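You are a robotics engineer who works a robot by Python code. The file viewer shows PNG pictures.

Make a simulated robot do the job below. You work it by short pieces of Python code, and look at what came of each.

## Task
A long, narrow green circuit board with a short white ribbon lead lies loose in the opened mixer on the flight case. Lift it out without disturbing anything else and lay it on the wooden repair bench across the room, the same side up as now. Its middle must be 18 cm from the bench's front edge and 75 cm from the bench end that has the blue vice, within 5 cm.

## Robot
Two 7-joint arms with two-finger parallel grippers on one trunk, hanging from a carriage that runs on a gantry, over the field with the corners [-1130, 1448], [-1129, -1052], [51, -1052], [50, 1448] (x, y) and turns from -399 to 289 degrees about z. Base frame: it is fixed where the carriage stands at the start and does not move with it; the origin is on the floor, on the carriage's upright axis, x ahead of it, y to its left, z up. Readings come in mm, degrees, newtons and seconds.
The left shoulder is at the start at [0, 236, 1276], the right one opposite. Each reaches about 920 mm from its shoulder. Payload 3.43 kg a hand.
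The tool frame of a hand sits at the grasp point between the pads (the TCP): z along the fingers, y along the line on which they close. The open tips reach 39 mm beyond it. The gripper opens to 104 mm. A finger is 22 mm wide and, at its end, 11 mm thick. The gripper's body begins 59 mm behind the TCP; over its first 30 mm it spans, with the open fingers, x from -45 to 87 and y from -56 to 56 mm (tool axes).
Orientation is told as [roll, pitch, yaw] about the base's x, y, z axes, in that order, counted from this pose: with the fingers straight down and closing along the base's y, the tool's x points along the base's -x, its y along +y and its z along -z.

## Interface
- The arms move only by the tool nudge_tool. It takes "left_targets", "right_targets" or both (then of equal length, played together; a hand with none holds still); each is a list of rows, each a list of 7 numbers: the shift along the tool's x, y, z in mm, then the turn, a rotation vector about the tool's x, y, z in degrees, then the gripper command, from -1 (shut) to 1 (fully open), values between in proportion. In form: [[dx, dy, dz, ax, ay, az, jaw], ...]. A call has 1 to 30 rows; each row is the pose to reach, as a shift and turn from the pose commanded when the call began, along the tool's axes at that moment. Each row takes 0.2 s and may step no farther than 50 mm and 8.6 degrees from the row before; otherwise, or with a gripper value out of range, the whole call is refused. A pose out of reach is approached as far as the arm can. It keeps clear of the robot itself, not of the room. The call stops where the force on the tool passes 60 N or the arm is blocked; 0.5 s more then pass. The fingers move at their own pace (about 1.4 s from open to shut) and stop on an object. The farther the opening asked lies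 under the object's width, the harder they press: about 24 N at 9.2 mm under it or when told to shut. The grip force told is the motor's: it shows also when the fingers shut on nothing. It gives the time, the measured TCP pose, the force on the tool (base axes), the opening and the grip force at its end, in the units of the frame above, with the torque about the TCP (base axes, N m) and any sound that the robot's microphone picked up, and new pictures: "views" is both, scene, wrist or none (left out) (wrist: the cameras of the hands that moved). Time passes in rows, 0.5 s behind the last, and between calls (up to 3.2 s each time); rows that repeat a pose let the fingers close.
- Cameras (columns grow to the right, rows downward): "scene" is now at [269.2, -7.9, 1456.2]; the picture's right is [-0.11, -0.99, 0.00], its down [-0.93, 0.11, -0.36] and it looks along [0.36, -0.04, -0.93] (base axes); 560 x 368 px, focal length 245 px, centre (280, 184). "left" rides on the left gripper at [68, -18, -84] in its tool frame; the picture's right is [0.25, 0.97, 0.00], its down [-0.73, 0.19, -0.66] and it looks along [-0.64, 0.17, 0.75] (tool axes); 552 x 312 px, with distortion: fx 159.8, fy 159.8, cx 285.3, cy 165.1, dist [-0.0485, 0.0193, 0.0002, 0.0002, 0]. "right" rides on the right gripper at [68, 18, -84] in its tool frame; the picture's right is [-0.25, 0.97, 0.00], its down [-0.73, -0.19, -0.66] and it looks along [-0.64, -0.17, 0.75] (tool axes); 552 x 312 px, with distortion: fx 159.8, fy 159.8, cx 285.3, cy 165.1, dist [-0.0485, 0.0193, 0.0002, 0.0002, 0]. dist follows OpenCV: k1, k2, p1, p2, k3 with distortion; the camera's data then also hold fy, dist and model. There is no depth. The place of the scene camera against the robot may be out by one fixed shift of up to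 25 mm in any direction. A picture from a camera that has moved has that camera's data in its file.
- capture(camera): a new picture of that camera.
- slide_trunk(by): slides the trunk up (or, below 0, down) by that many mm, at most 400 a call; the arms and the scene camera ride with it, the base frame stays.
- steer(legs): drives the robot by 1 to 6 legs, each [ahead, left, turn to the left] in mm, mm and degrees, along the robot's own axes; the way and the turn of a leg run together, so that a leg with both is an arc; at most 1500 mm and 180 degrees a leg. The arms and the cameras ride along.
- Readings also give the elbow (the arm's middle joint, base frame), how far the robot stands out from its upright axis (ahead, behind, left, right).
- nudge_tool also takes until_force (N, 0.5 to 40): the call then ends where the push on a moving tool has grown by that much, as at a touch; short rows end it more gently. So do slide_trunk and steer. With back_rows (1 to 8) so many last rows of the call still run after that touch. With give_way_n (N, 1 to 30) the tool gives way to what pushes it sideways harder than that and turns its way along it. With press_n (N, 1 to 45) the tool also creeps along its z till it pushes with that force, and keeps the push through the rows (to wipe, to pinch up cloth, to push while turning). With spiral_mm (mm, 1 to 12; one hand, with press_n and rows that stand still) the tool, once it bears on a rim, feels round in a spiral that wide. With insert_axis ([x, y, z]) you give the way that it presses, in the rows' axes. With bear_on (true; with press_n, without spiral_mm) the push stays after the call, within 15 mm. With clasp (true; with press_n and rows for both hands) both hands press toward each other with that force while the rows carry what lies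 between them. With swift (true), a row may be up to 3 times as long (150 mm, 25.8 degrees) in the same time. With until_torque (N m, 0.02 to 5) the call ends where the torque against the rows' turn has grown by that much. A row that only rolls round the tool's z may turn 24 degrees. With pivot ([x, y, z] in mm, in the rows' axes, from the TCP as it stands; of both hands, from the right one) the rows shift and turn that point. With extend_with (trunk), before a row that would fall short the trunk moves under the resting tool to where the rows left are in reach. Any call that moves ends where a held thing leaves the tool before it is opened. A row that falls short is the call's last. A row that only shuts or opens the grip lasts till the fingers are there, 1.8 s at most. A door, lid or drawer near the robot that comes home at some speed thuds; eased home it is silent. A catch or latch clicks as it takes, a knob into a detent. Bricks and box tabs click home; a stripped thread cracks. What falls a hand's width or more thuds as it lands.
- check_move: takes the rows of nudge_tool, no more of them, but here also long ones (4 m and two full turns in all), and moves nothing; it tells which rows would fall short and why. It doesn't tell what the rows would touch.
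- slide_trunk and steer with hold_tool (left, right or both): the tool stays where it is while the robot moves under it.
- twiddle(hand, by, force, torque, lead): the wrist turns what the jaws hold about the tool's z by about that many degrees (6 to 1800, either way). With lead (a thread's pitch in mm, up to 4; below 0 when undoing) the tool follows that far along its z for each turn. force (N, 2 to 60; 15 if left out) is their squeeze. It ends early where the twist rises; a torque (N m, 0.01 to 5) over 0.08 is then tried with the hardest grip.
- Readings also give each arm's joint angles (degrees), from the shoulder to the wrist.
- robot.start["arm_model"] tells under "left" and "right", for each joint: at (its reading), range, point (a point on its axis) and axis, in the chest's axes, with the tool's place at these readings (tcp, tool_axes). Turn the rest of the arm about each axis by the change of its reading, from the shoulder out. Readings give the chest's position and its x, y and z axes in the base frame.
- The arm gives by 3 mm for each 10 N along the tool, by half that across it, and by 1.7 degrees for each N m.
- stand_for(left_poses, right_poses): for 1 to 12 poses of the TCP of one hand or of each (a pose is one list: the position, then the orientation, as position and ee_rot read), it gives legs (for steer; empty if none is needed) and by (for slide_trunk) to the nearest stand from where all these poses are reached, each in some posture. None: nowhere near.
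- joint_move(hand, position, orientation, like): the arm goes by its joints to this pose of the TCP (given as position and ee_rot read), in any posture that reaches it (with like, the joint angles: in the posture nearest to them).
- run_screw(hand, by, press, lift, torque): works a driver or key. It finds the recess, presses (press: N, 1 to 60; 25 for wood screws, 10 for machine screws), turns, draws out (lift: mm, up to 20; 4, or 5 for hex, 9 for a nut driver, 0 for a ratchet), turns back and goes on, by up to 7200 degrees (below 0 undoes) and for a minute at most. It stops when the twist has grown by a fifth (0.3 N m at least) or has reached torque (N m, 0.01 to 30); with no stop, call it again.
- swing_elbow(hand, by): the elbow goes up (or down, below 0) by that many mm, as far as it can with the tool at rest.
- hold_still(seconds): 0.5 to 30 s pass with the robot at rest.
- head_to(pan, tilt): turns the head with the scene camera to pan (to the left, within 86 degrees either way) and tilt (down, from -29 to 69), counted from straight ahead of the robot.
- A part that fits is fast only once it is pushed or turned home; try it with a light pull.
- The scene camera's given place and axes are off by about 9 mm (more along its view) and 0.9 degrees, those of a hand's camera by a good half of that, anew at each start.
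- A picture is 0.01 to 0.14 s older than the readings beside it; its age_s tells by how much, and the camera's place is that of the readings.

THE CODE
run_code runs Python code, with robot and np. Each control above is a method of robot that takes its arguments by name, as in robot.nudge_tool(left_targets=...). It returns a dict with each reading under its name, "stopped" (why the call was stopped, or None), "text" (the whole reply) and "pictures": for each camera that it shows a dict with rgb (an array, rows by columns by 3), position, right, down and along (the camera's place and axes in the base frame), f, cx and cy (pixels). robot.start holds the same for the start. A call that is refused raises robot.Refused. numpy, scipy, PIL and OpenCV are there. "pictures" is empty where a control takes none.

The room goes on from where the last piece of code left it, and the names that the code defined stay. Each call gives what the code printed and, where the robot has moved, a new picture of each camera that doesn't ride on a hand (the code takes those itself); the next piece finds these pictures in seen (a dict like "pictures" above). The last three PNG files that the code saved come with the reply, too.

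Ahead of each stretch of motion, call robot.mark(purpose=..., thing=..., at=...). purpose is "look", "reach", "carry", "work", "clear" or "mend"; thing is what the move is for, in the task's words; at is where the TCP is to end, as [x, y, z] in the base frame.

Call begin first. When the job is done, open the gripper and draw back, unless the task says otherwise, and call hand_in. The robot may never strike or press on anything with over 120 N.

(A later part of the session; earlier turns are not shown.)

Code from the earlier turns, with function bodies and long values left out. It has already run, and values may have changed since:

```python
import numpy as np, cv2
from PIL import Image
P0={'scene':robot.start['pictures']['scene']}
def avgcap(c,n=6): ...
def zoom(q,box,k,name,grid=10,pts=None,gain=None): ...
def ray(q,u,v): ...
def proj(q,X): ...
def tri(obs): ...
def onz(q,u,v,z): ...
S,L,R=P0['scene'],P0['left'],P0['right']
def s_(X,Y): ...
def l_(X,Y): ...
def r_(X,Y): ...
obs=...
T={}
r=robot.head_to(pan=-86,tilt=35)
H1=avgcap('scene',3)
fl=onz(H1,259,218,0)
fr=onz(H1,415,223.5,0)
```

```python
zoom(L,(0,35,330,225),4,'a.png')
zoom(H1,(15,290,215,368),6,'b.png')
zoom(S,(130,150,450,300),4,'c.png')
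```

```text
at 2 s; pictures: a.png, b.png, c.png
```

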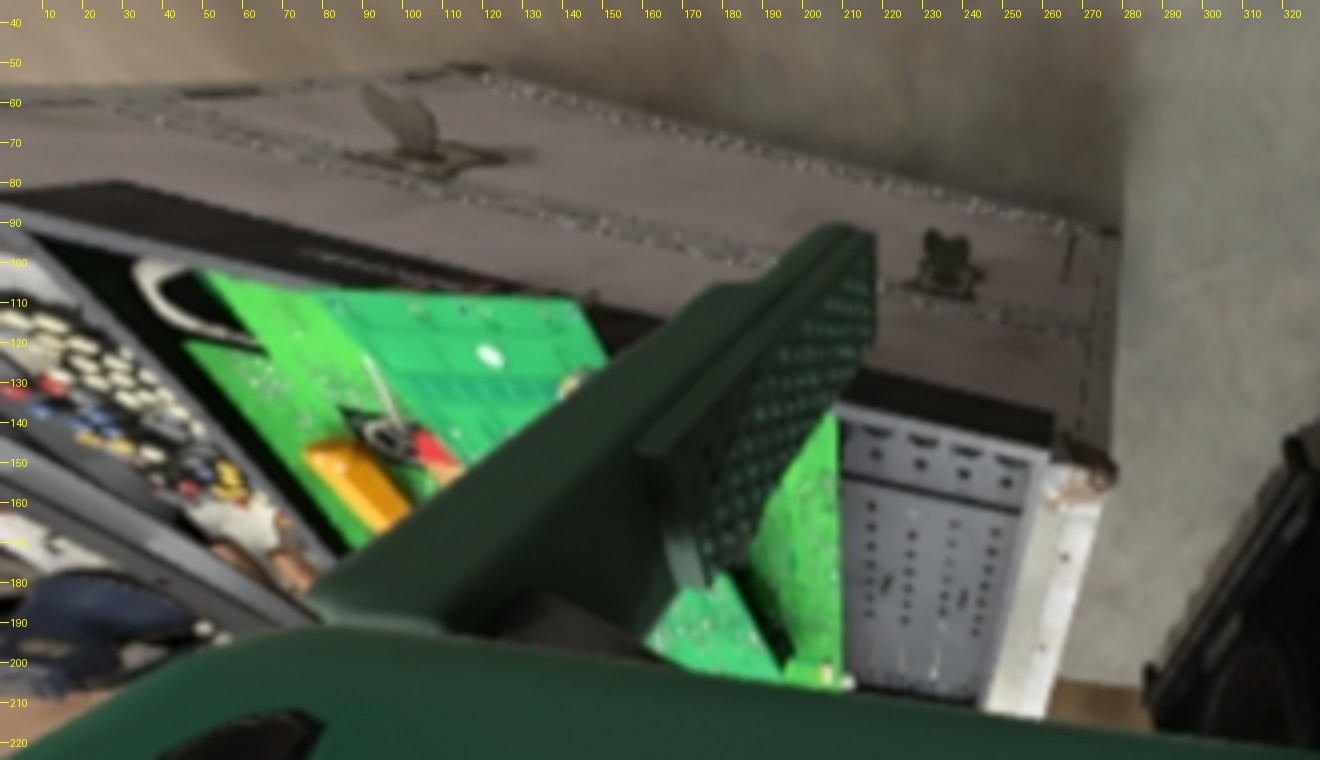

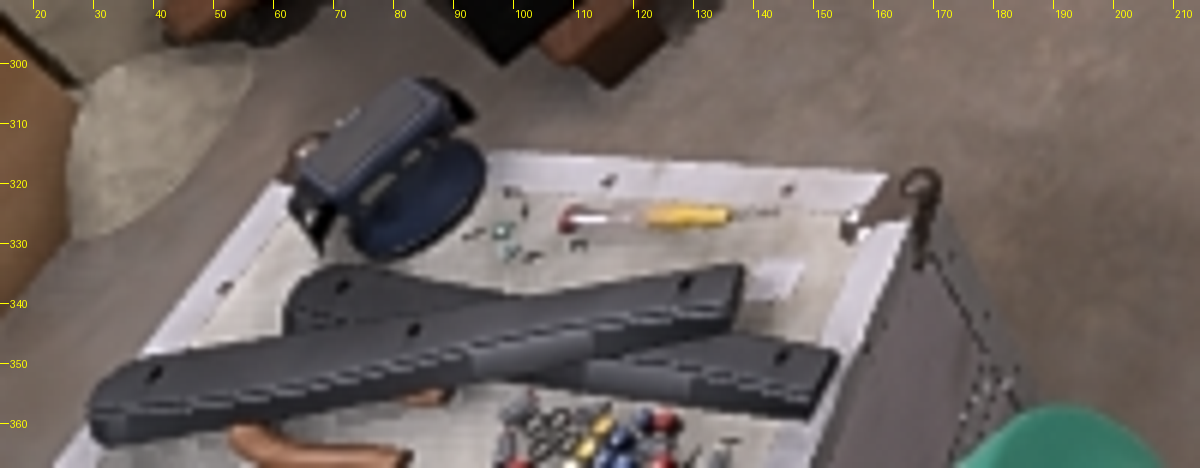

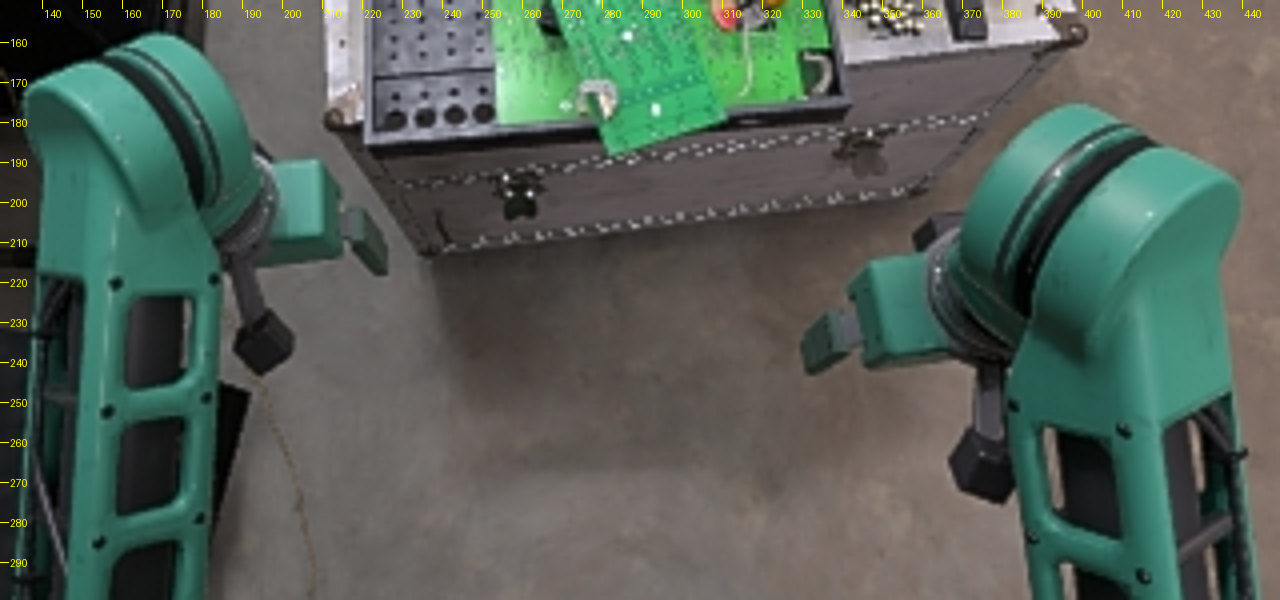

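```python
from scipy.spatial.transform import Rotation as Ro
from scipy.optimize import least_squares
def s2(X,Y): return (S,200+X/6-.5,70+Y/6-.5)
def r2(X,Y): return (R,200+X/5-.5,80+Y/5-.5)
def l2(X,Y): return (L,X/4-.5,35+Y/4-.5)
def h2(X,Y): return (H1,15+X/6-.5,290+Y/6-.5)
S['cam']='s';H1['cam']='s';L['cam']='l';R['cam']='r'
obs.update({'botL':[s2(222,860),l2(1108,232),r2(842,71)],
'botR':[s2(957,768),l2(462,68),r2(226,219)],
'ballNL':[s2(80,660),l2(1103,472)],
'mixNL':[s2(126,695),l2(1054,447),r2(1200,323)],
'mixNLb':[s2(138,716),l2(1054,412),r2(1150,285)],
'ballNR':[s2(1194,528),h2(921,186)],
'hole1':[s2(1044,497),h2(781,356)],
'hole2':[s2(1067,424),h2(685,284)],
'hole3':[s2(969,233),h2(414,329)],
'hole4':[s2(889,97),h2(154,373)],
'riv1':[s2(93,544),l2(1065,557)],
'riv2':[s2(89,397),l2(1043,647)],
'h5':[s2(173,624),l2(1006,482)],
'h6':[s2(303,615),l2(876,454)],
'yel':[s2(1104,366),r2(198,627),h2(688,215)],
'spk':[(S,192,246.5),(L,338.5,72.5),(R,427,44.5)],
})
obs['mixNRb'].append(l2(122,180))
def corr(q,c):
    # c: 3 shift (mm), 3 rot (deg) in camera axes; scene has extra fixed shift c[6:9] in robot axes
    M=np.array([q['right'],q['down'],q['along']]).T
    M2=M@Ro.from_rotvec(np.radians(c[3:6])).as_matrix()
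    z=dict(q);z['position']=q['position']+M@c[:3]
    if len(c)>6: z['position']=z['position']+Ro.from_euler('z',q.get('heading',0),degrees=True).apply(c[6:9])
    z['right'],z['down'],z['along']=M2.T
    return z
for X in [(446,165-52,786.4),(446,165-63,786.4),(336.5,-223.2+52,845),(336.5,-223.2+63,845),(381.4,147.7,908.6),(269.4,-205.1,970.2)]: print(X,proj(S,X))
def BA(obs,known=[],extra=None,verbose=True):
    keys=list(obs)
    x0=np.concatenate([np.zeros(21)]+[tri(obs[k])[0] for k in keys])
    sig=np.array([4,4,7,.55,.55,.55,11,11,11]+[3,3,3,.33,.33,.33]*2)
    def un(x): return {'s':x[:9],'l':x[9:15],'r':x[15:21]},{k:x[21+3*i:24+3*i] for i,k in enumerate(keys)}
    def f(x):
        C,X=un(x);cache={}
        def cq(q):
            if id(q) not in cache: cache[id(q)]=corr(q,C[q['cam']])
            return cache[id(q)]
        r=[x[:21]/sig]
        for k in keys:
            for q,u,v in obs[k]: r.append((proj(cq(q),X[k])-[u,v])/.5)
        for P,(q,u,v),s in known: r.append((proj(cq(q),P)-[u,v])/s)
        if extra: r.append(np.array(extra(X)))
        return np.concatenate(r)
    sol=least_squares(f,x0,loss='soft_l1',f_scale=2.5)
    C,X=un(sol.x); cov=np.linalg.inv(sol.jac.T@sol.jac); _,sd=un(np.sqrt(np.diag(cov)))
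    if verbose:
        for k in C: print(k,C[k].round(2))
        for k in keys: print(k,X[k].round(1),sd[k].round(1),[(proj(corr(q,C[q['cam']]),X[k])-[u,v]).round(1).tolist() for q,u,v in obs[k]])
        for P,(q,u,v),s in known: print(proj(corr(q,C[q['cam']]),P)-[u,v])
    return C,X
C,X=BA(obs)
zoom(S,(185,180,240,250),12,'a.png',pts=[proj(corr(S,C['s']),(446+a,165-b,786.4)) for a in(-11,11) for b in (52,63)])
zoom(S,(320,200,390,280),12,'b.png',pts=[proj(corr(S,C['s']),(336.5+a,-223.2+b,845)) for a in(-11,11) for b in (52,63)])
```

```text
(446, 113, 786.4) [229.82805513 216.84928687]
(446, 102, 786.4) [233.77292801 216.41348485]
(336.5, -171.2, 845) [342.99112966 241.83332286]
(336.5, -160.2, 845) [338.58343024 242.34835813]
(381.4, 147.7, 908.6) [204.84334484 233.83331457]
(269.4, -205.1, 970.2) [383.92970181 266.32865778]
s [  0.65   0.62   2.82  -0.38   0.48   0.49  -9.74 -17.34  -2.54]
l [-0.01  2.55 -0.38 -0.27 -0.15  0.44]
r [ 0.46 -1.91  0.62  0.14  0.34 -0.6 ]
nearL [551.5 -72.4 632.3] [3.7 2.8 4.4] [[0.0, -0.4], [0.0, -0.2], [0.1, 0.0]]
nearR [ 575.3 -182.8  634.1] [4.  3.3 4.6] [[-0.4, -0.2], [0.0, -0.4], [-0.2, 0.5]]
farL [846.2  -7.8 637.2] [8.1 3.6 6.3] [[0.1, -0.1], [0.1, -0.1]]
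farR [ 870.7 -119.6  635.2] [8.6 3.7 6.5] [[0.1, -0.1], [0.1, -0.1]]
dot1 [ 591.  -120.3  634.6] [4.1 3.1 4.5] [[0.0, -0.3], [0.0, -0.2], [0.1, 0.1]]
dot2 [ 665.6 -104.3  636. ] [5.8 3.2 5.9] [[-0.0, 0.0], [-0.0, 0.0]]
red [ 687.2 -205.1  606.3] [5.3 3.8 5.2] [[0.3, 0.1], [0.1, -0.1], [0.1, 0.2]]
conn [863.    4.6 606.3] [7.7 3.5 5.6] [[-0.1, 0.1], [-0.0, 0.3], [-0.2, -0.2]]
mixFR [ 900.7 -315.9  610.7] [9.5 5.3 7.4] [[-0.0, 0.0], [-0.0, 0.0]]
mixNR [ 584.8 -306.6  607.7] [5.8 4.6 7.6] [[0.1, -0.0], [0.0, -0.0]]
mixNRb [ 583.7 -307.4  566.5] [4.5 4.5 5.8] [[-0.4, 0.0], [-0.3, -0.4], [-0.1, 0.2]]
screwtip [ 849.4 -237.5  605.9] [8.6 4.4 7.1] [[0.1, -0.0], [0.1, -0.0]]
star [ 846.6 -152.6  595. ] [8.5 3.9 7.2] [[0.1, -0.1], [0.1, -0.1]]
plug [590.  -76.  648.5] [4.1 2.9 4.3] [[0.4, 0.6], [-0.0, 0.8], [-0.0, -0.6]]
notch [ 651.2 -270.3  595.1] [5.  4.2 5.4] [[-0.3, 0.1], [0.0, -0.0], [-0.2, 0.2]]
notch2 [ 650.  -301.7  596.9] [5.1 4.5 5.4] [[0.0, -0.2], [0.0, -0.3], [0.1, 0.3]]
botL [639.9 171.9  57.5] [ 7.5  5.6 18. ] [[0.6, -0.3], [0.5, -0.2], [0.2, 0.1]]
botR [ 639.2 -552.9   69.1] [ 7.2  9.7 16.7] [[0.2, 0.0], [0.1, -0.1], [0.1, 0.2]]
ballNL [650.7 188.3 551.2] [ 7.4  4.2 10. ] [[0.1, 0.1], [0.1, 0.1]]
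mixNL [600.  150.3 606. ] [4.7 3.5 5.4] [[-0.5, 0.2], [-0.3, 0.3], [-0.1, -0.3]]
mixNLb [598.6 147.6 569.9] [4.7 3.5 5.9] [[0.3, 0.2], [0.2, 0.0], [0.0, 0.2]]
ballNR [ 650.3 -566.1  557.8] [11.9 14.2 23.4] [[-0.1, 0.6], [-0.5, -0.3]]
hole1 [ 678.4 -461.7  577.2] [12.1 11.  21.9] [[-0.0, 0.2], [-0.2, -0.1]]
hole2 [ 732.6 -482.7  603. ] [14.  12.  22.1] [[0.1, -3.2], [1.1, 0.6]]
hole3 [ 890.4 -460.6  583. ] [17.9 11.2 22.4] [[-0.0, 0.2], [-0.1, -0.1]]
hole4 [1018.5 -430.8  583.4] [21.8 10.8 23.1] [[0.0, 0.1], [-0.1, -0.1]]
riv1 [730.5 175.6 560.2] [7.8 4.1 8.3] [[0.0, 0.0], [0.0, 0.0]]
riv2 [846.5 175.3 559.2] [8.9 4.4 7.7] [[0.0, 0.0], [0.0, 0.0]]
h5 [661.7 124.1 568.4] [6.6 3.5 8.1] [[-0.1, -0.0], [-0.0, -0.0]]
h6 [656.9  39.2 571.2] [5.9 3.3 7. ] [[-0.1, -0.1], [-0.0, -0.1]]
yel [ 781.  -537.4  564.5] [8.1 7.8 8.6] [[0.0, 0.2], [0.1, 0.0], [-0.1, -0.1]]
spk [482.8 447.4  17.9] [ 5.7  9.6 19.2] [[-0.4, 0.2], [-0.5, 0.1], [0.0, -0.1]]
at 2 s; pictures: a.png, b.png
```

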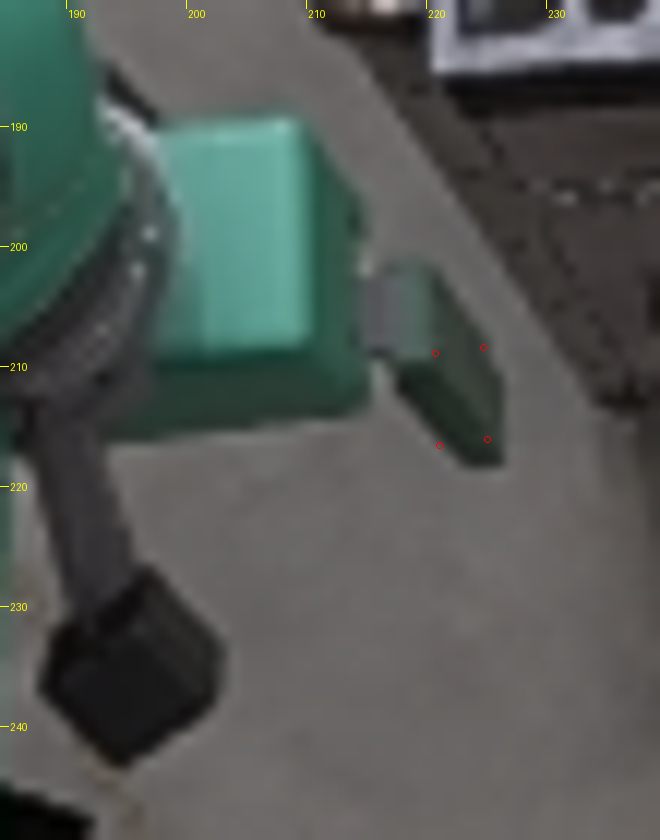

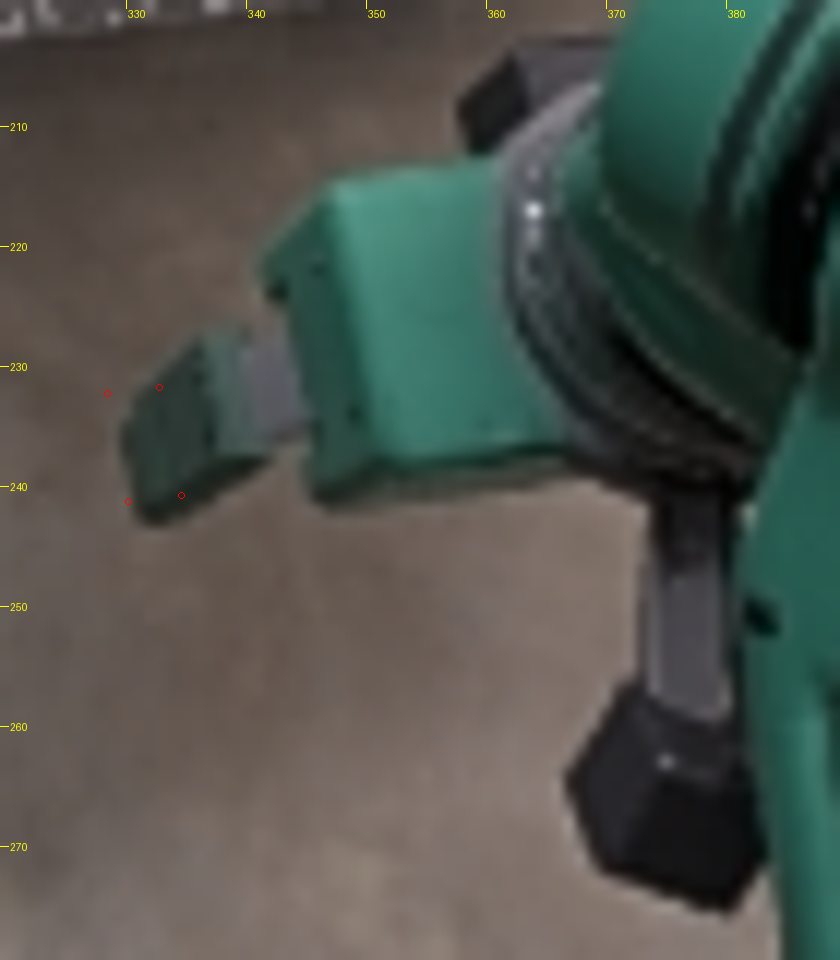

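```python
known=[((446-9,165-63,786.4),(S,226.3,218),1.0),((336.5-9,-223.2+63,845),(S,330.5,243),1.0)]
del obs['hole2']
C,X=BA(obs,known,verbose=False)
print(C)
for k in ['nearL','nearR','farL','farR','dot1','dot2','plug','mixNL','mixNR','mixFR','notch','star']: print(k,X[k].round(1))
R0=np.diag([-1.,1,-1])
def rotm(e): return Ro.from_euler('xyz',e,degrees=True).as_matrix()@R0
def eul(M): return Ro.from_matrix(M@R0.T).as_euler('xyz',degrees=True)
AM=robot.start['arm_model']
def fk(h,q,pts=False):
    m=AM[h];Rm=np.eye(3);t=np.zeros(3);P=[]
    for i in range(7):
        a=np.array(m['axis'][i]);a=a/np.linalg.norm(a);p=np.array(m['point'][i])
        P.append(Rm@p+t)
        r=Ro.from_rotvec(a*np.radians(q[i]-m['at'][i])).as_matrix()
        t=t+Rm@(p-r@p);Rm=Rm@r
    o=(Rm@np.array(m['tcp'])+t,Rm@np.array(m['tool_axes']).T)
    return o+(P,) if pts else o
def ik(h,p,M,q0,w=.02):
    lo,hi=np.array(AM[h]['range']).T
    def f(q):
        a,B=fk(h,q);return np.concatenate([a-p,3*np.degrees(Ro.from_matrix(B@M.T).as_rotvec()),w*(q-q0)])
    s=least_squares(f,np.clip(q0,lo+.1,hi-.1),bounds=(lo,hi));return s.x,np.linalg.norm(s.fun[:6])
ax=(X['farL']+X['farR']-X['nearL']-X['nearR']);ax[2]=0;ax/=np.linalg.norm(ax);print(np.degrees(np.arctan2(ax[1],ax[0])))
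mid=(X['nearL']+X['nearR'])/2
def frame(z,y):
    z=np.array(z,float);z/=np.linalg.norm(z);y=np.array(y,float);y-=z*(y@z);y/=np.linalg.norm(y);return np.array([np.cross(y,z),y,z]).T
q0=np.array(robot.start['right_joint angles'])
for sg in (-1,1):
    M=frame(ax,[0,0,sg]);print('y',sg,eul(M))
    print(robot.stand_for(right_poses=[list(mid-ax*d)+list(eul(M)) for d in (0,120)])['text'])
    for dz in (-100,-150,-200,-280):
        for d in (120,0):
            for seed in ([0,-20,30,60,90,-50,0],[0,-20,30,60,-90,50,0]):
                q,e=ik('right',mid-ax*d-[0,0,1275.7+dz],M,np.array(seed,float));print(dz,d,q.round(),round(e,1))
```

```text
{'s': array([ -0.70561412,   0.72429217,   2.43857045,  -0.34298623,
         0.46771042,   0.53152148,  -6.00275466, -17.82463288,
         0.44552078]), 'l': array([ 0.37971653,  5.96786143,  1.27819376, -0.4162163 , -0.11752891,
        0.43211728]), 'r': array([ 0.99787279,  0.48822266,  1.58219961, -0.00222158,  0.39145898,
       -0.54710256])}
nearL [556.5 -71.7 632.4]
nearR [ 580.5 -182.5  634. ]
farL [852.3  -6.8 638.2]
farR [ 876.9 -119.1  636.1]
dot1 [ 596.2 -119.8  634.7]
dot2 [ 671.5 -103.6  635.9]
plug [595.2 -75.3 648.7]
mixNL [605.2 152.1 606.3]
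mixNR [ 590.6 -307.2  606.5]
mixFR [ 906.9 -316.2  611.5]
notch [ 656.9 -270.5  594.9]
star [ 852.8 -152.3  595.7]
12.21703192383921
y -1 [-90.           0.         102.21703192]
legs: [[47.4, -0.1, 0.0]]
by: -200.0
-100 120 [ -9. -24.  14.  68. -16.  37. -94.] 0.0
-100 120 [ -9. -28.  24.  61. -16.  38. -95.] 0.1
-100 0 [-10.  -0.   9.  50. -14.  36. -96.] 0.0
-100 0 [-10.  -4.  18.  43. -14.  38. -96.] 0.1
-150 120 [ -9. -31.  19.  79. -15.  28. -90.] 0.0
-150 120 [ -9. -35.  27.  73. -15.  30. -90.] 0.1
-150 0 [-10.  -9.  16.  61. -12.  26. -91.] 0.0
-150 0 [-10. -13.  25.  54. -13.  27. -92.] 0.1
-200 120 [ -9. -37.  22.  88. -16.  20. -85.] 0.0
-200 120 [ -9. -40.  27.  85. -16.  21. -85.] 0.1
-200 0 [-10. -16.  22.  70. -13.  17. -86.] 0.0
-200 0 [-10. -18.  26.  67. -13.  18. -86.] 0.1
-280 120 [ -9. -49.  35.  96. -25.  10. -71.] 0.1
-280 120 [ -9. -33.   6. 113. -41.   6. -53.] 0.3
-280 0 [-10. -30.  43.  71. -23.   7. -70.] 0.1
-280 0 [-10. -13.   9.  94. -79.   3. -12.] 0.1
y 1 [ 90.           0.         -77.78296808]
legs: [[47.4, -0.1, 0.0]]
by: -200.0
-100 120 [ -5. -12. -13.  86. 164. -33. -60.] 13.8
-100 120 [ -9. -32.  34.  54. -16.  40.  84.] 0.0
-100 0 [ -7.   8. -13.  67. 164. -30. -61.] 17.1
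-100 0 [-10.  -6.  26.  36. -14.  40.  83.] 0.0
-150 120 [ -6. -17. -12.  97. 164. -26. -63.] 8.1
-150 120 [ -9. -41.  40.  64. -15.  32.  88.] 0.0
-150 0 [ -8.   3. -12.  80. 164. -22. -64.] 9.6
-150 0 [-10. -17.  36.  45. -13.  30.  87.] 0.0
-200 120 [ -8. -21. -10. 106. 164. -18. -66.] 3.3
-200 120 [ -9. -48.  45.  72. -15.  25.  92.] 0.0
-200 0 [ -9.  -1. -10.  89. 164. -14. -67.] 3.4
-200 0 [-10. -25.  43.  53. -12.  21.  91.] 0.0
-280 120 [ -9. -33.   6. 113. 143.  -6. -50.] 0.3
-280 120 [ -9. -59.  55.  83. -19.  15. 101.] 0.0
-280 0 [-10. -13.   8.  94. 102.  -3. -11.] 0.1
-280 0 [-10. -36.  58.  60. -16.  11. 101.] 0.0
at 2 s; pictures: scene
```

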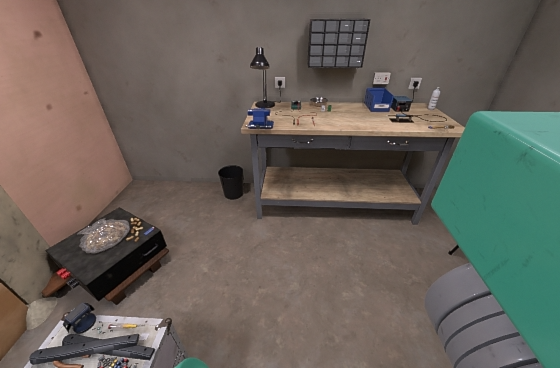

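```python
R8=avgcap('right',12);L8=avgcap('left',12)
zoom(R8,(300,138,380,180),16,'a.png',gain=.45)
zoom(L8,(65,88,165,135),13,'b.png',gain=.45)
Rc=corr(R,C['r']);Lc=corr(L,C['l'])
lat=np.array([-ax[1],ax[0],0])
def bc(P): d=np.array(P)-mid; return np.array([d@ax,d@lat,P[2]]).round(1)
for p in [(575,250),(675,215),(775,185),(730,188)]:
    _,u,v=r_(*p)
    print([(bc(onz(Rc,u,v,z)),proj(Lc,onz(Rc,u,v,z)).round(1)) for z in (625,610,595)])
```

```text
[(array([ -5.1, -32.1, 625. ]), array([ 94.5, 102.9])), (array([  8. , -32.9, 610. ]), array([106.8, 107.1])), (array([ 21.2, -33.8, 595. ]), array([117.4, 110.7]))]
[(array([ -5. ,  -3.8, 625. ]), array([111.1, 103.7])), (array([  8.2,  -3.4, 610. ]), array([122.6, 107.7])), (array([ 21.3,  -3. , 595. ]), array([132.5, 111.2]))]
[(array([ -3.2,  23.3, 625. ]), array([127. , 105.2])), (array([ 10.1,  24.8, 610. ]), array([137.8, 109.1])), (array([ 23.3,  26.4, 595. ]), array([147.3, 112.5]))]
[(array([ -7.5,  12. , 625. ]), array([119.1, 102.6])), (array([  5.5,  13.1, 610. ]), array([130.4, 106.6])), (array([ 18.6,  14.1, 595. ]), array([140.1, 110.1]))]
at 2 s; pictures: a.png, b.png
```

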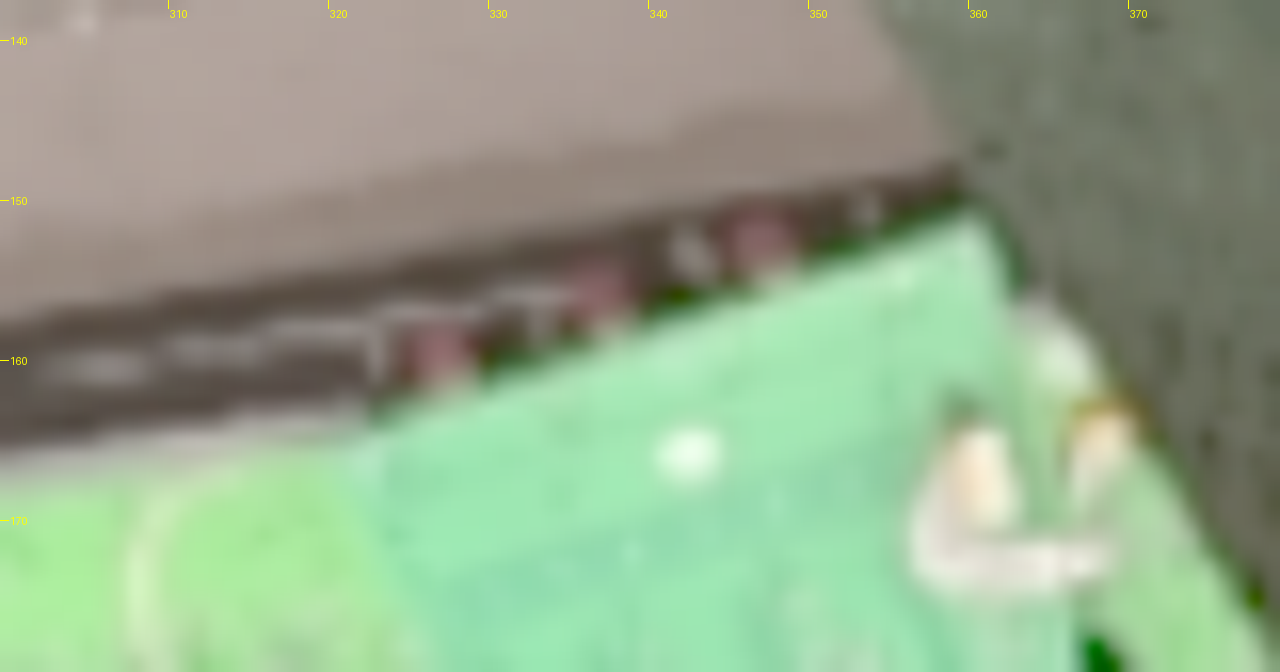

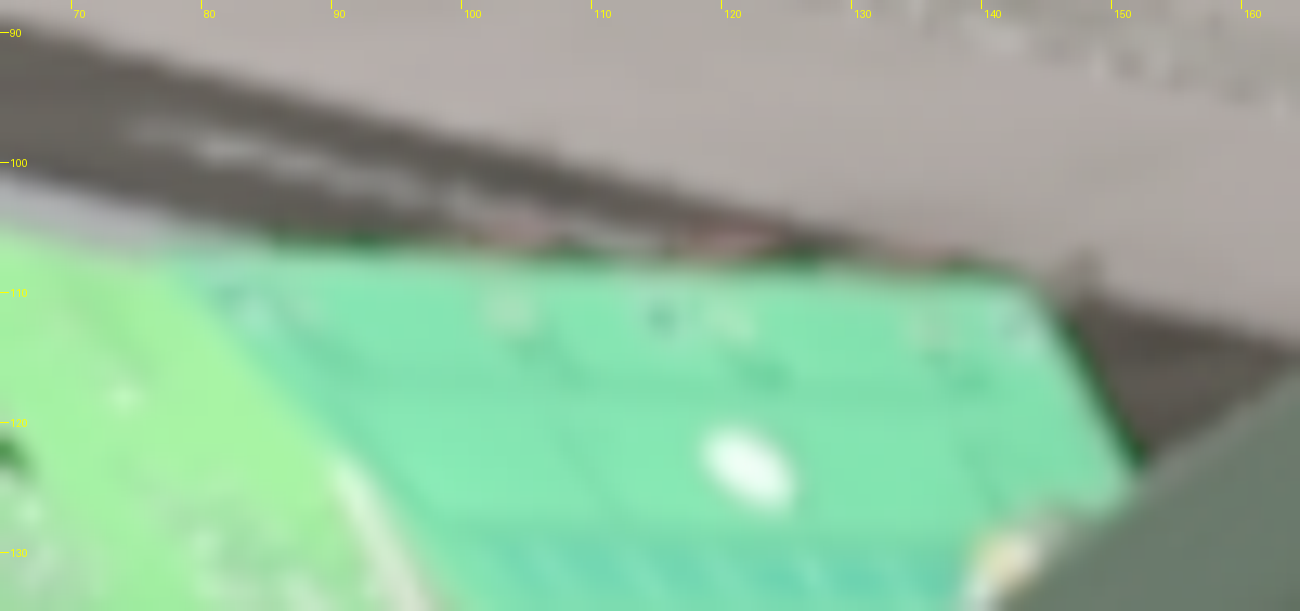

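```python
def brief(r,h='right'):
    print('t',r['time'],'stopped',r['stopped'])
    for k in [h+'_position',h+'_ee_rot',h+'_wrist_force',h+'_ft_torque',h+'_opening',h+'_grasp_force',h+'_joint angles','left_position','robot x, y, heading','chest position']: print(' ',k,r.get(k))
    ex=[l for l in r['text'].split('\n') if not l.startswith(('left_','right_','time','trunk','robot x','stands','chest','head'))]
    if ex: print(ex)
Mg=frame(ax,[0,0,1])
pre=mid-ax*100+lat*10;pre[2]=620
robot.mark(purpose="reach",thing="long green circuit board",at=pre.tolist())
robot.head_to(pan=-15,tilt=69)
q,e=ik('right',pre+[0,0,120]-[0,0,1275.7],Mg,np.array([-9,-28,22,66,-16,36,85.]));print(q,e)
r=robot.joint_move(hand='right',position=(pre+[0,0,120]).tolist(),orientation=eul(Mg).tolist(),like=q.tolist())
brief(r)
R1=avgcap('right',6);R1['cam']='r'
zoom(R1,(0,0,552,312),2,'a.png',grid=50)
```

```text
[-11.3558738  -24.6859314   21.13398084  62.74171049 -10.83292737
  35.73499622  82.27553304] 0.004174812181838778
t 7.1 stopped None
  right_position [468.5, -138.4, 738.5]
  right_ee_rot [90.0, 0.2, -77.8]
  right_wrist_force [0.3, 0.1, 0.0]
  right_ft_torque [-0.01, 0.01, 0.0]
  right_opening 103.9
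  right_grasp_force 0.1
  right_joint angles [-11.3, -23.2, 18.3, 64.0, -11.1, 35.8, 82.6]
  left_position [446.0, 165.3, 825.3]
  robot x, y, heading [-0.4, -2.2, -0.1]
  chest position [-0.9, 0.5, 1278.0]
at 7 s; pictures: scene, a.png
```

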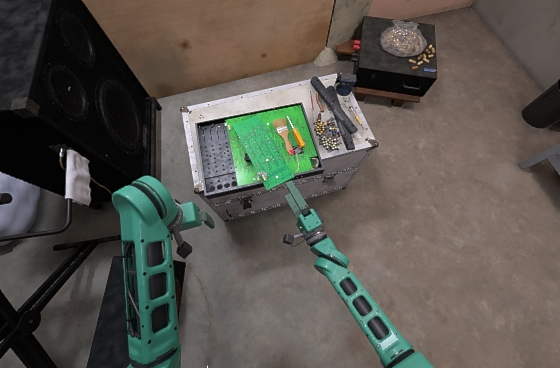

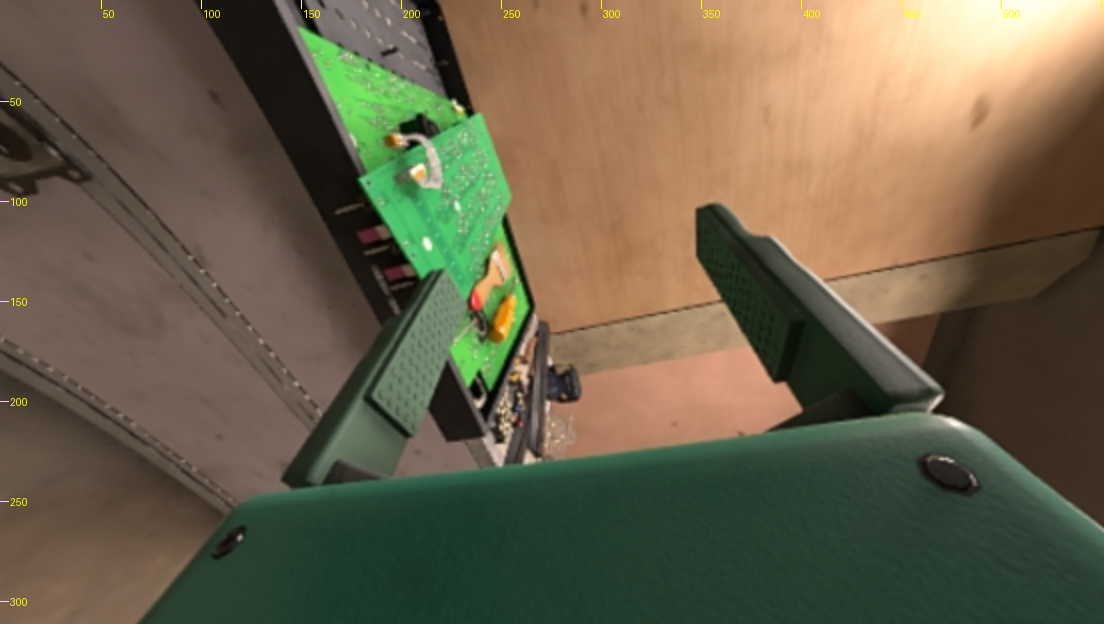

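```python
S1=avgcap('scene',4);S1['cam']='s'
r=robot.slide_trunk(by=-120)
brief(r)
R2=avgcap('right',10);R2['cam']='r'
S2=avgcap('scene',4);S2['cam']='s'
L2=avgcap('left',6);L2['cam']='l'
zoom(R1,(150,45,280,175),8,'a.png',gain=.6)
zoom(R2,(220,30,360,170),8,'b.png',gain=.6)
zoom(R2,(0,0,552,312),2,'c.png',grid=50)
```

```text
t 9.2 stopped None
  right_position [468.5, -138.6, 620.2]
  right_ee_rot [90.0, 0.2, -77.8]
  right_wrist_force [-0.5, -0.1, -0.5]
  right_ft_torque [0.0, 0.01, 0.0]
  right_opening 103.9
  right_grasp_force 0.0
  right_joint angles [-11.3, -24.2, 20.2, 63.1, -10.9, 35.8, 82.5]
  left_position [447.8, 165.1, 706.4]
  robot x, y, heading [-0.4, -2.2, -0.1]
  chest position [1.1, 1.0, 1156.3]
at 9 s; pictures: scene, a.png, b.png, c.png
```

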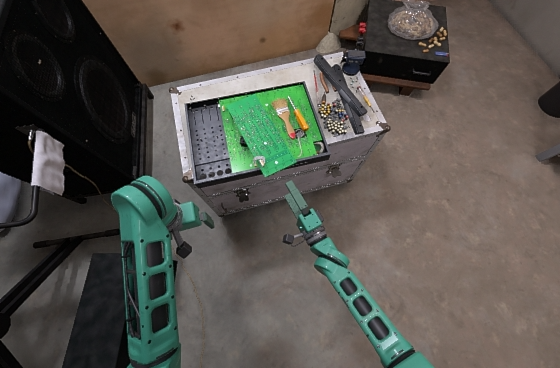

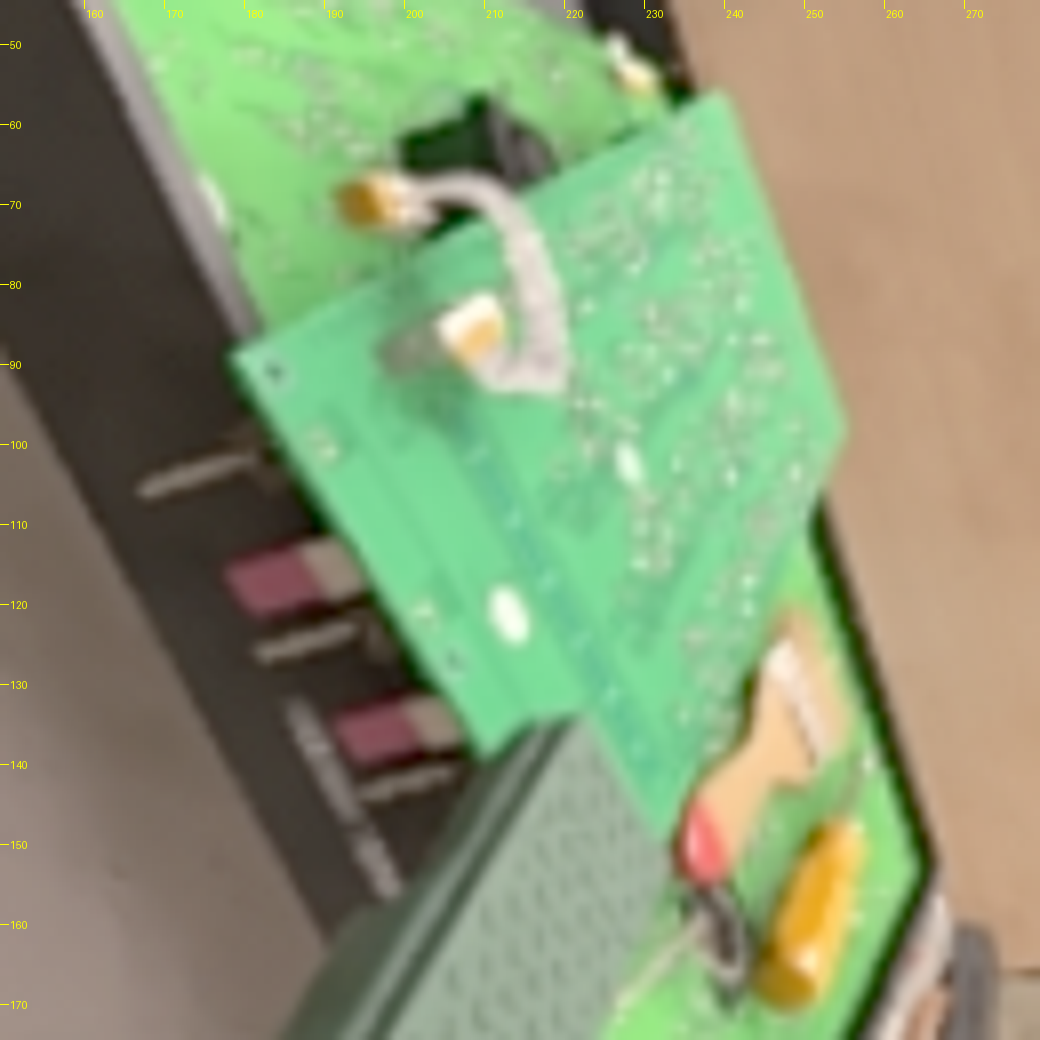

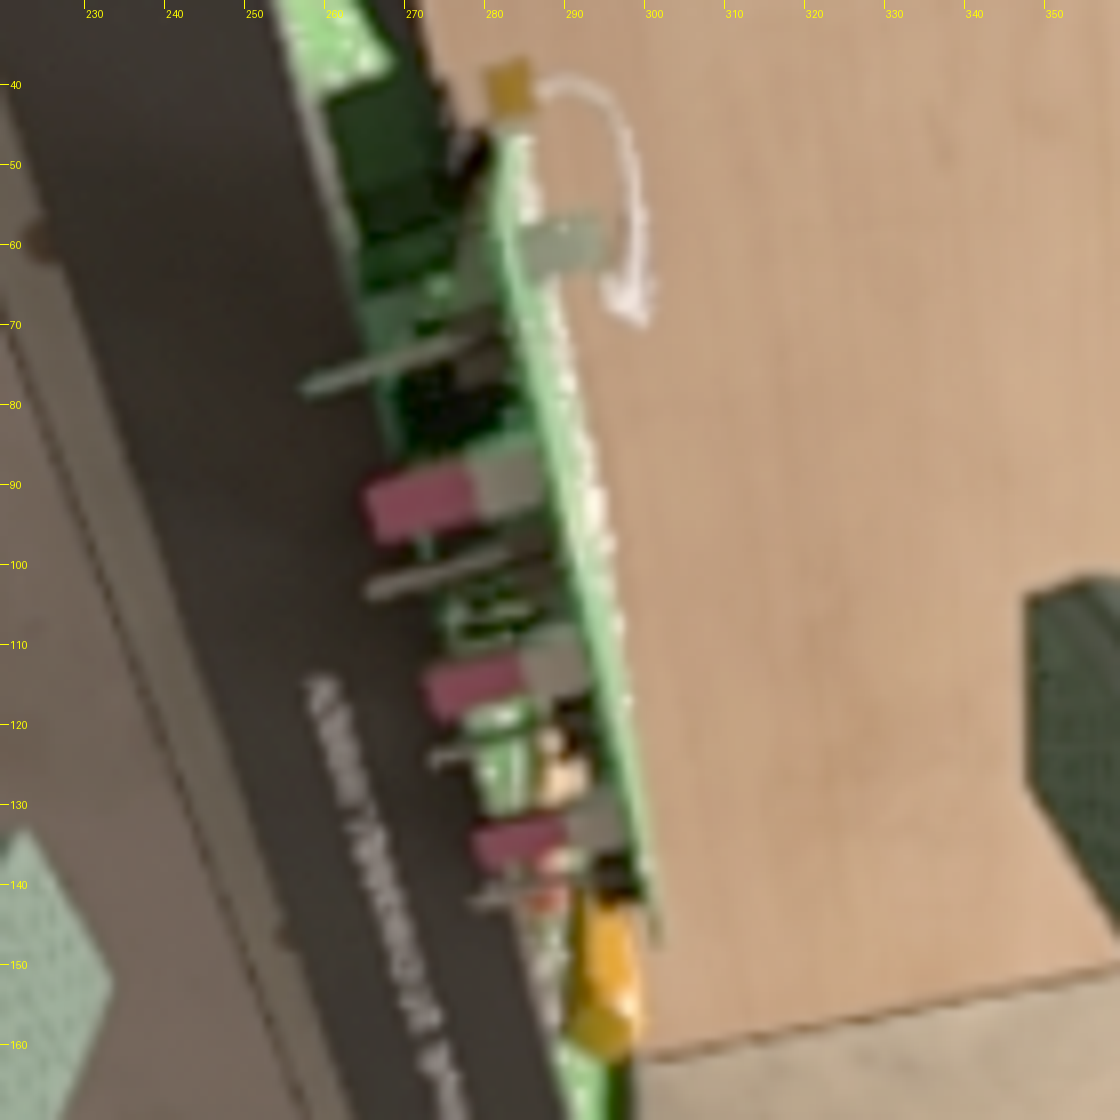

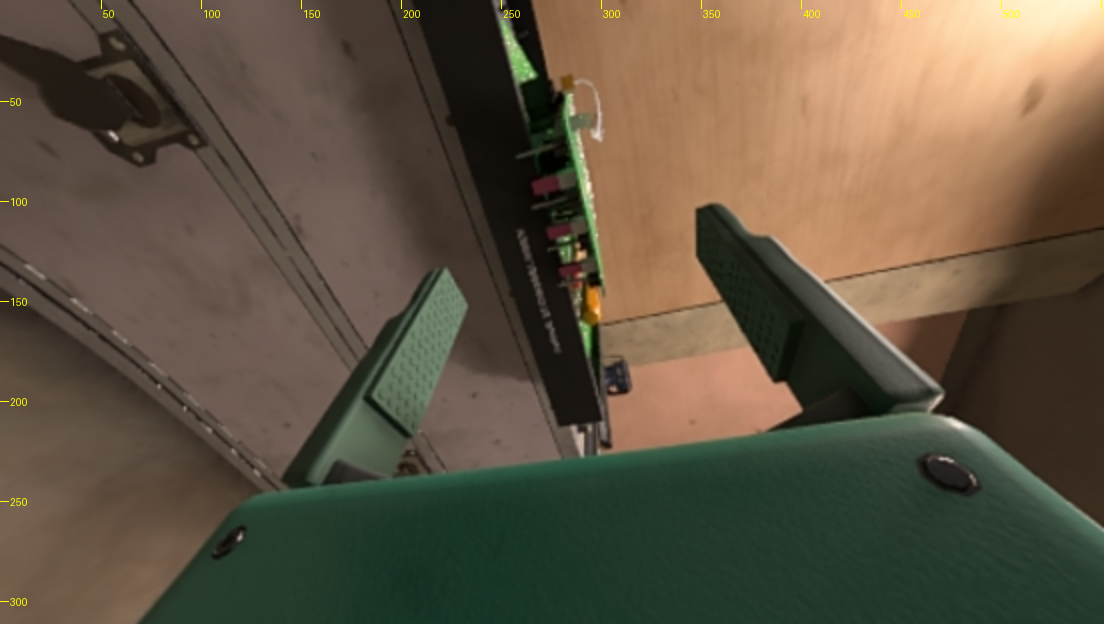

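```python
def a1(X,Y): return (R1,150+X/8-.5,45+Y/8-.5)
def a2(X,Y): return (R2,220+X/8-.5,30+Y/8-.5)
obs['nearL']+=[a1(229,352),a2(505,235)]
obs['nearR']+=[a2(662,947)]
obs['farL']+=[a1(722,88)]
obs['farR']+=[a1(850,428)]
obs['dot1']+=[a1(508,614)]
obs['dot2']+=[a1(628,463)]
obs['conn']+=[a1(637,76)]
obs['mixFR']+=[a1(938,868)]
obs['mixNR']+=[(R1,241.5,218),(R2,300.5,210)]
obs['mixNRb']+=[(R1,223,220.5),(R2,278.5,211.5)]
obs['lev1']=[a1(138,490),a2(301,388)]
obs['lev2']=[a1(256,657),a2(366,592)]
obs['lev3']=[a1(360,795),a2(430,760)]
obs['but1']=[a1(240,592),a2(367,514)]
obs['but2']=[a1(344,742),a2(430,698)]
obs['endplug']=[a1(362,203),a2(510,90)]
C,X=BA(obs,known,verbose=False)
print(C)
ax=(X['farL']+X['farR']-X['nearL']-X['nearR']);ax[2]=0;ax/=np.linalg.norm(ax);print(np.degrees(np.arctan2(ax[1],ax[0])))
mid=(X['nearL']+X['nearR'])/2;lat=np.array([-ax[1],ax[0],0])
for k in ['nearL','nearR','farL','farR','dot1','dot2','plug','mixNL','mixNR','mixNRb','mixFR','notch','star','lev1','lev2','lev3','but1','but2','endplug']: print(k,X[k].round(1),bc(X[k]),[(proj(corr(q,C[q['cam']]),X[k])-[u,v]).round(1).tolist() for q,u,v in obs[k]])
def rect(q,target,fov_mm,name,W=1300,H=700,gain=.55,up=(0,0,1),lines=()):
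    q=corr(q,C[q['cam']]);d=np.array(target)-q['position'];D=np.linalg.norm(d);d/=D
    rt=np.cross(d,up);rt/=np.linalg.norm(rt);dn=np.cross(d,rt);f=W*D/fov_mm
    u,v=np.meshgrid(np.arange(W)-W/2,np.arange(H)-H/2)
    P=q['position']+d*f+u[...,None]*rt+v[...,None]*dn
    m=proj(q,P).astype(np.float32)
    a=cv2.remap(q['rgb'],m[0],m[1],cv2.INTER_CUBIC);a=(255*(a/255.)**gain).astype(np.uint8)
    vq=dict(position=q['position'],right=rt,down=dn,along=d,f=f,cx=W/2,cy=H/2)
    for A,B in lines: cv2.line(a,tuple(int(t) for t in proj(vq,A)),tuple(int(t) for t in proj(vq,B)),(255,255,0),1)
    Image.fromarray(a).save(name);return vq
V2=rect(R2,mid+ax*15-[0,0,15],170,'a.png')
V1=rect(R1,mid+ax*15-[0,0,5],170,'b.png',H=900)
VL=rect(L2,mid+ax*100-[0,0,5],450,'c.png')
```

```text
{'s': array([  0.61943687,   0.46041906,   1.27759612,  -0.2017223 ,
         0.31662903,   0.56087588,  -6.86550367, -17.17962993,
         0.53390962]), 'l': array([-1.85055273,  7.68418868,  1.75430505, -0.54603042,  0.25176452,
        0.60153147]), 'r': array([ 2.23546995,  1.21342112, -0.02135567,  0.09212226,  0.40783962,
       -0.17654099])}
11.997654242919253
nearL [558.1 -70.6 633.9] [-6.000e-01  5.640e+01  6.339e+02] [[0.1, -0.4], [-0.7, -0.2], [-0.2, 0.4], [0.4, 0.8], [-0.9, -1.8]]
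nearR [ 582.7 -180.7  633.5] [ 6.000e-01 -5.640e+01  6.335e+02] [[-0.7, -0.1], [0.1, -0.4], [-0.0, 0.6], [0.0, 0.2]]
farL [857.7  -6.5 636.4] [305.8  56.8 636.4] [[0.4, -0.3], [-0.5, -0.3], [0.1, -0.6]]
farR [ 879.5 -118.   637. ] [303.9 -56.8 637. ] [[0.2, -0.1], [0.4, -0.0], [-0.1, 0.1]]
dot1 [ 597.9 -117.9  634.5] [ 28.6   1.9 634.5] [[-0.2, -0.1], [0.2, -0.3], [0.1, -0.0], [0.3, 0.1]]
dot2 [ 674.6 -101.7  634.8] [106.9   1.8 634.8] [[-0.3, -0.0], [-0.0, -0.1], [0.1, 0.1]]
plug [596.8 -73.5 649.4] [ 36.6  45.5 649.4] [[0.3, 0.8], [-0.0, 0.8], [-0.1, -0.6]]
mixNL [605.7 153.  610. ] [ 92.5 265.2 610. ] [[-0.4, 0.3], [-0.3, 0.4], [-0.1, -0.4]]
mixNR [ 591.8 -306.4  605.6] [ -16.6 -181.3  605.6] [[0.1, 0.2], [0.0, 0.1], [0.1, -0.2], [-0.1, 0.1]]
mixNRb [ 592.3 -306.2  563.8] [ -16.1 -181.2  563.8] [[-0.7, -0.0], [-0.0, -0.0], [0.1, 0.3], [-0.1, -0.3], [0.3, 1.5]]
mixFR [ 916.4 -316.6  605.3] [ 298.8 -258.8  605.3] [[-0.3, -0.3], [0.3, -0.3], [0.2, 0.5]]
notch [ 660.4 -270.   592.3] [  58.  -159.9  592.3] [[-0.3, 0.1], [0.0, -0.1], [-0.2, 0.2]]
star [ 856.7 -151.4  594.7] [274.7 -84.7 594.7] [[0.2, -0.1], [0.2, -0.1]]
lev1 [567.5 -81.8 602.4] [  6.3  43.4 602.4] [[-0.1, -0.3], [0.1, 0.2]]
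lev2 [ 573.4 -110.2  602. ] [  6.1  14.5 602. ] [[-0.1, -0.4], [0.1, 0.3]]
lev3 [ 578.2 -138.1  603.4] [  5.  -13.8 603.4] [[-0.1, -0.3], [0.1, 0.3]]
but1 [573.2 -99.8 605.4] [  8.2  24.6 605.4] [[-0.1, -0.4], [0.1, 0.4]]
but2 [ 577.3 -128.2  606.3] [  6.2  -4.  606.3] [[-0.1, -0.2], [0.0, 0.2]]
endplug [602.8 -50.5 637.9] [ 47.3  66.8 637.9] [[-0.1, -0.2], [0.1, 0.2]]
at 9 s; pictures: a.png, b.png, c.png
```

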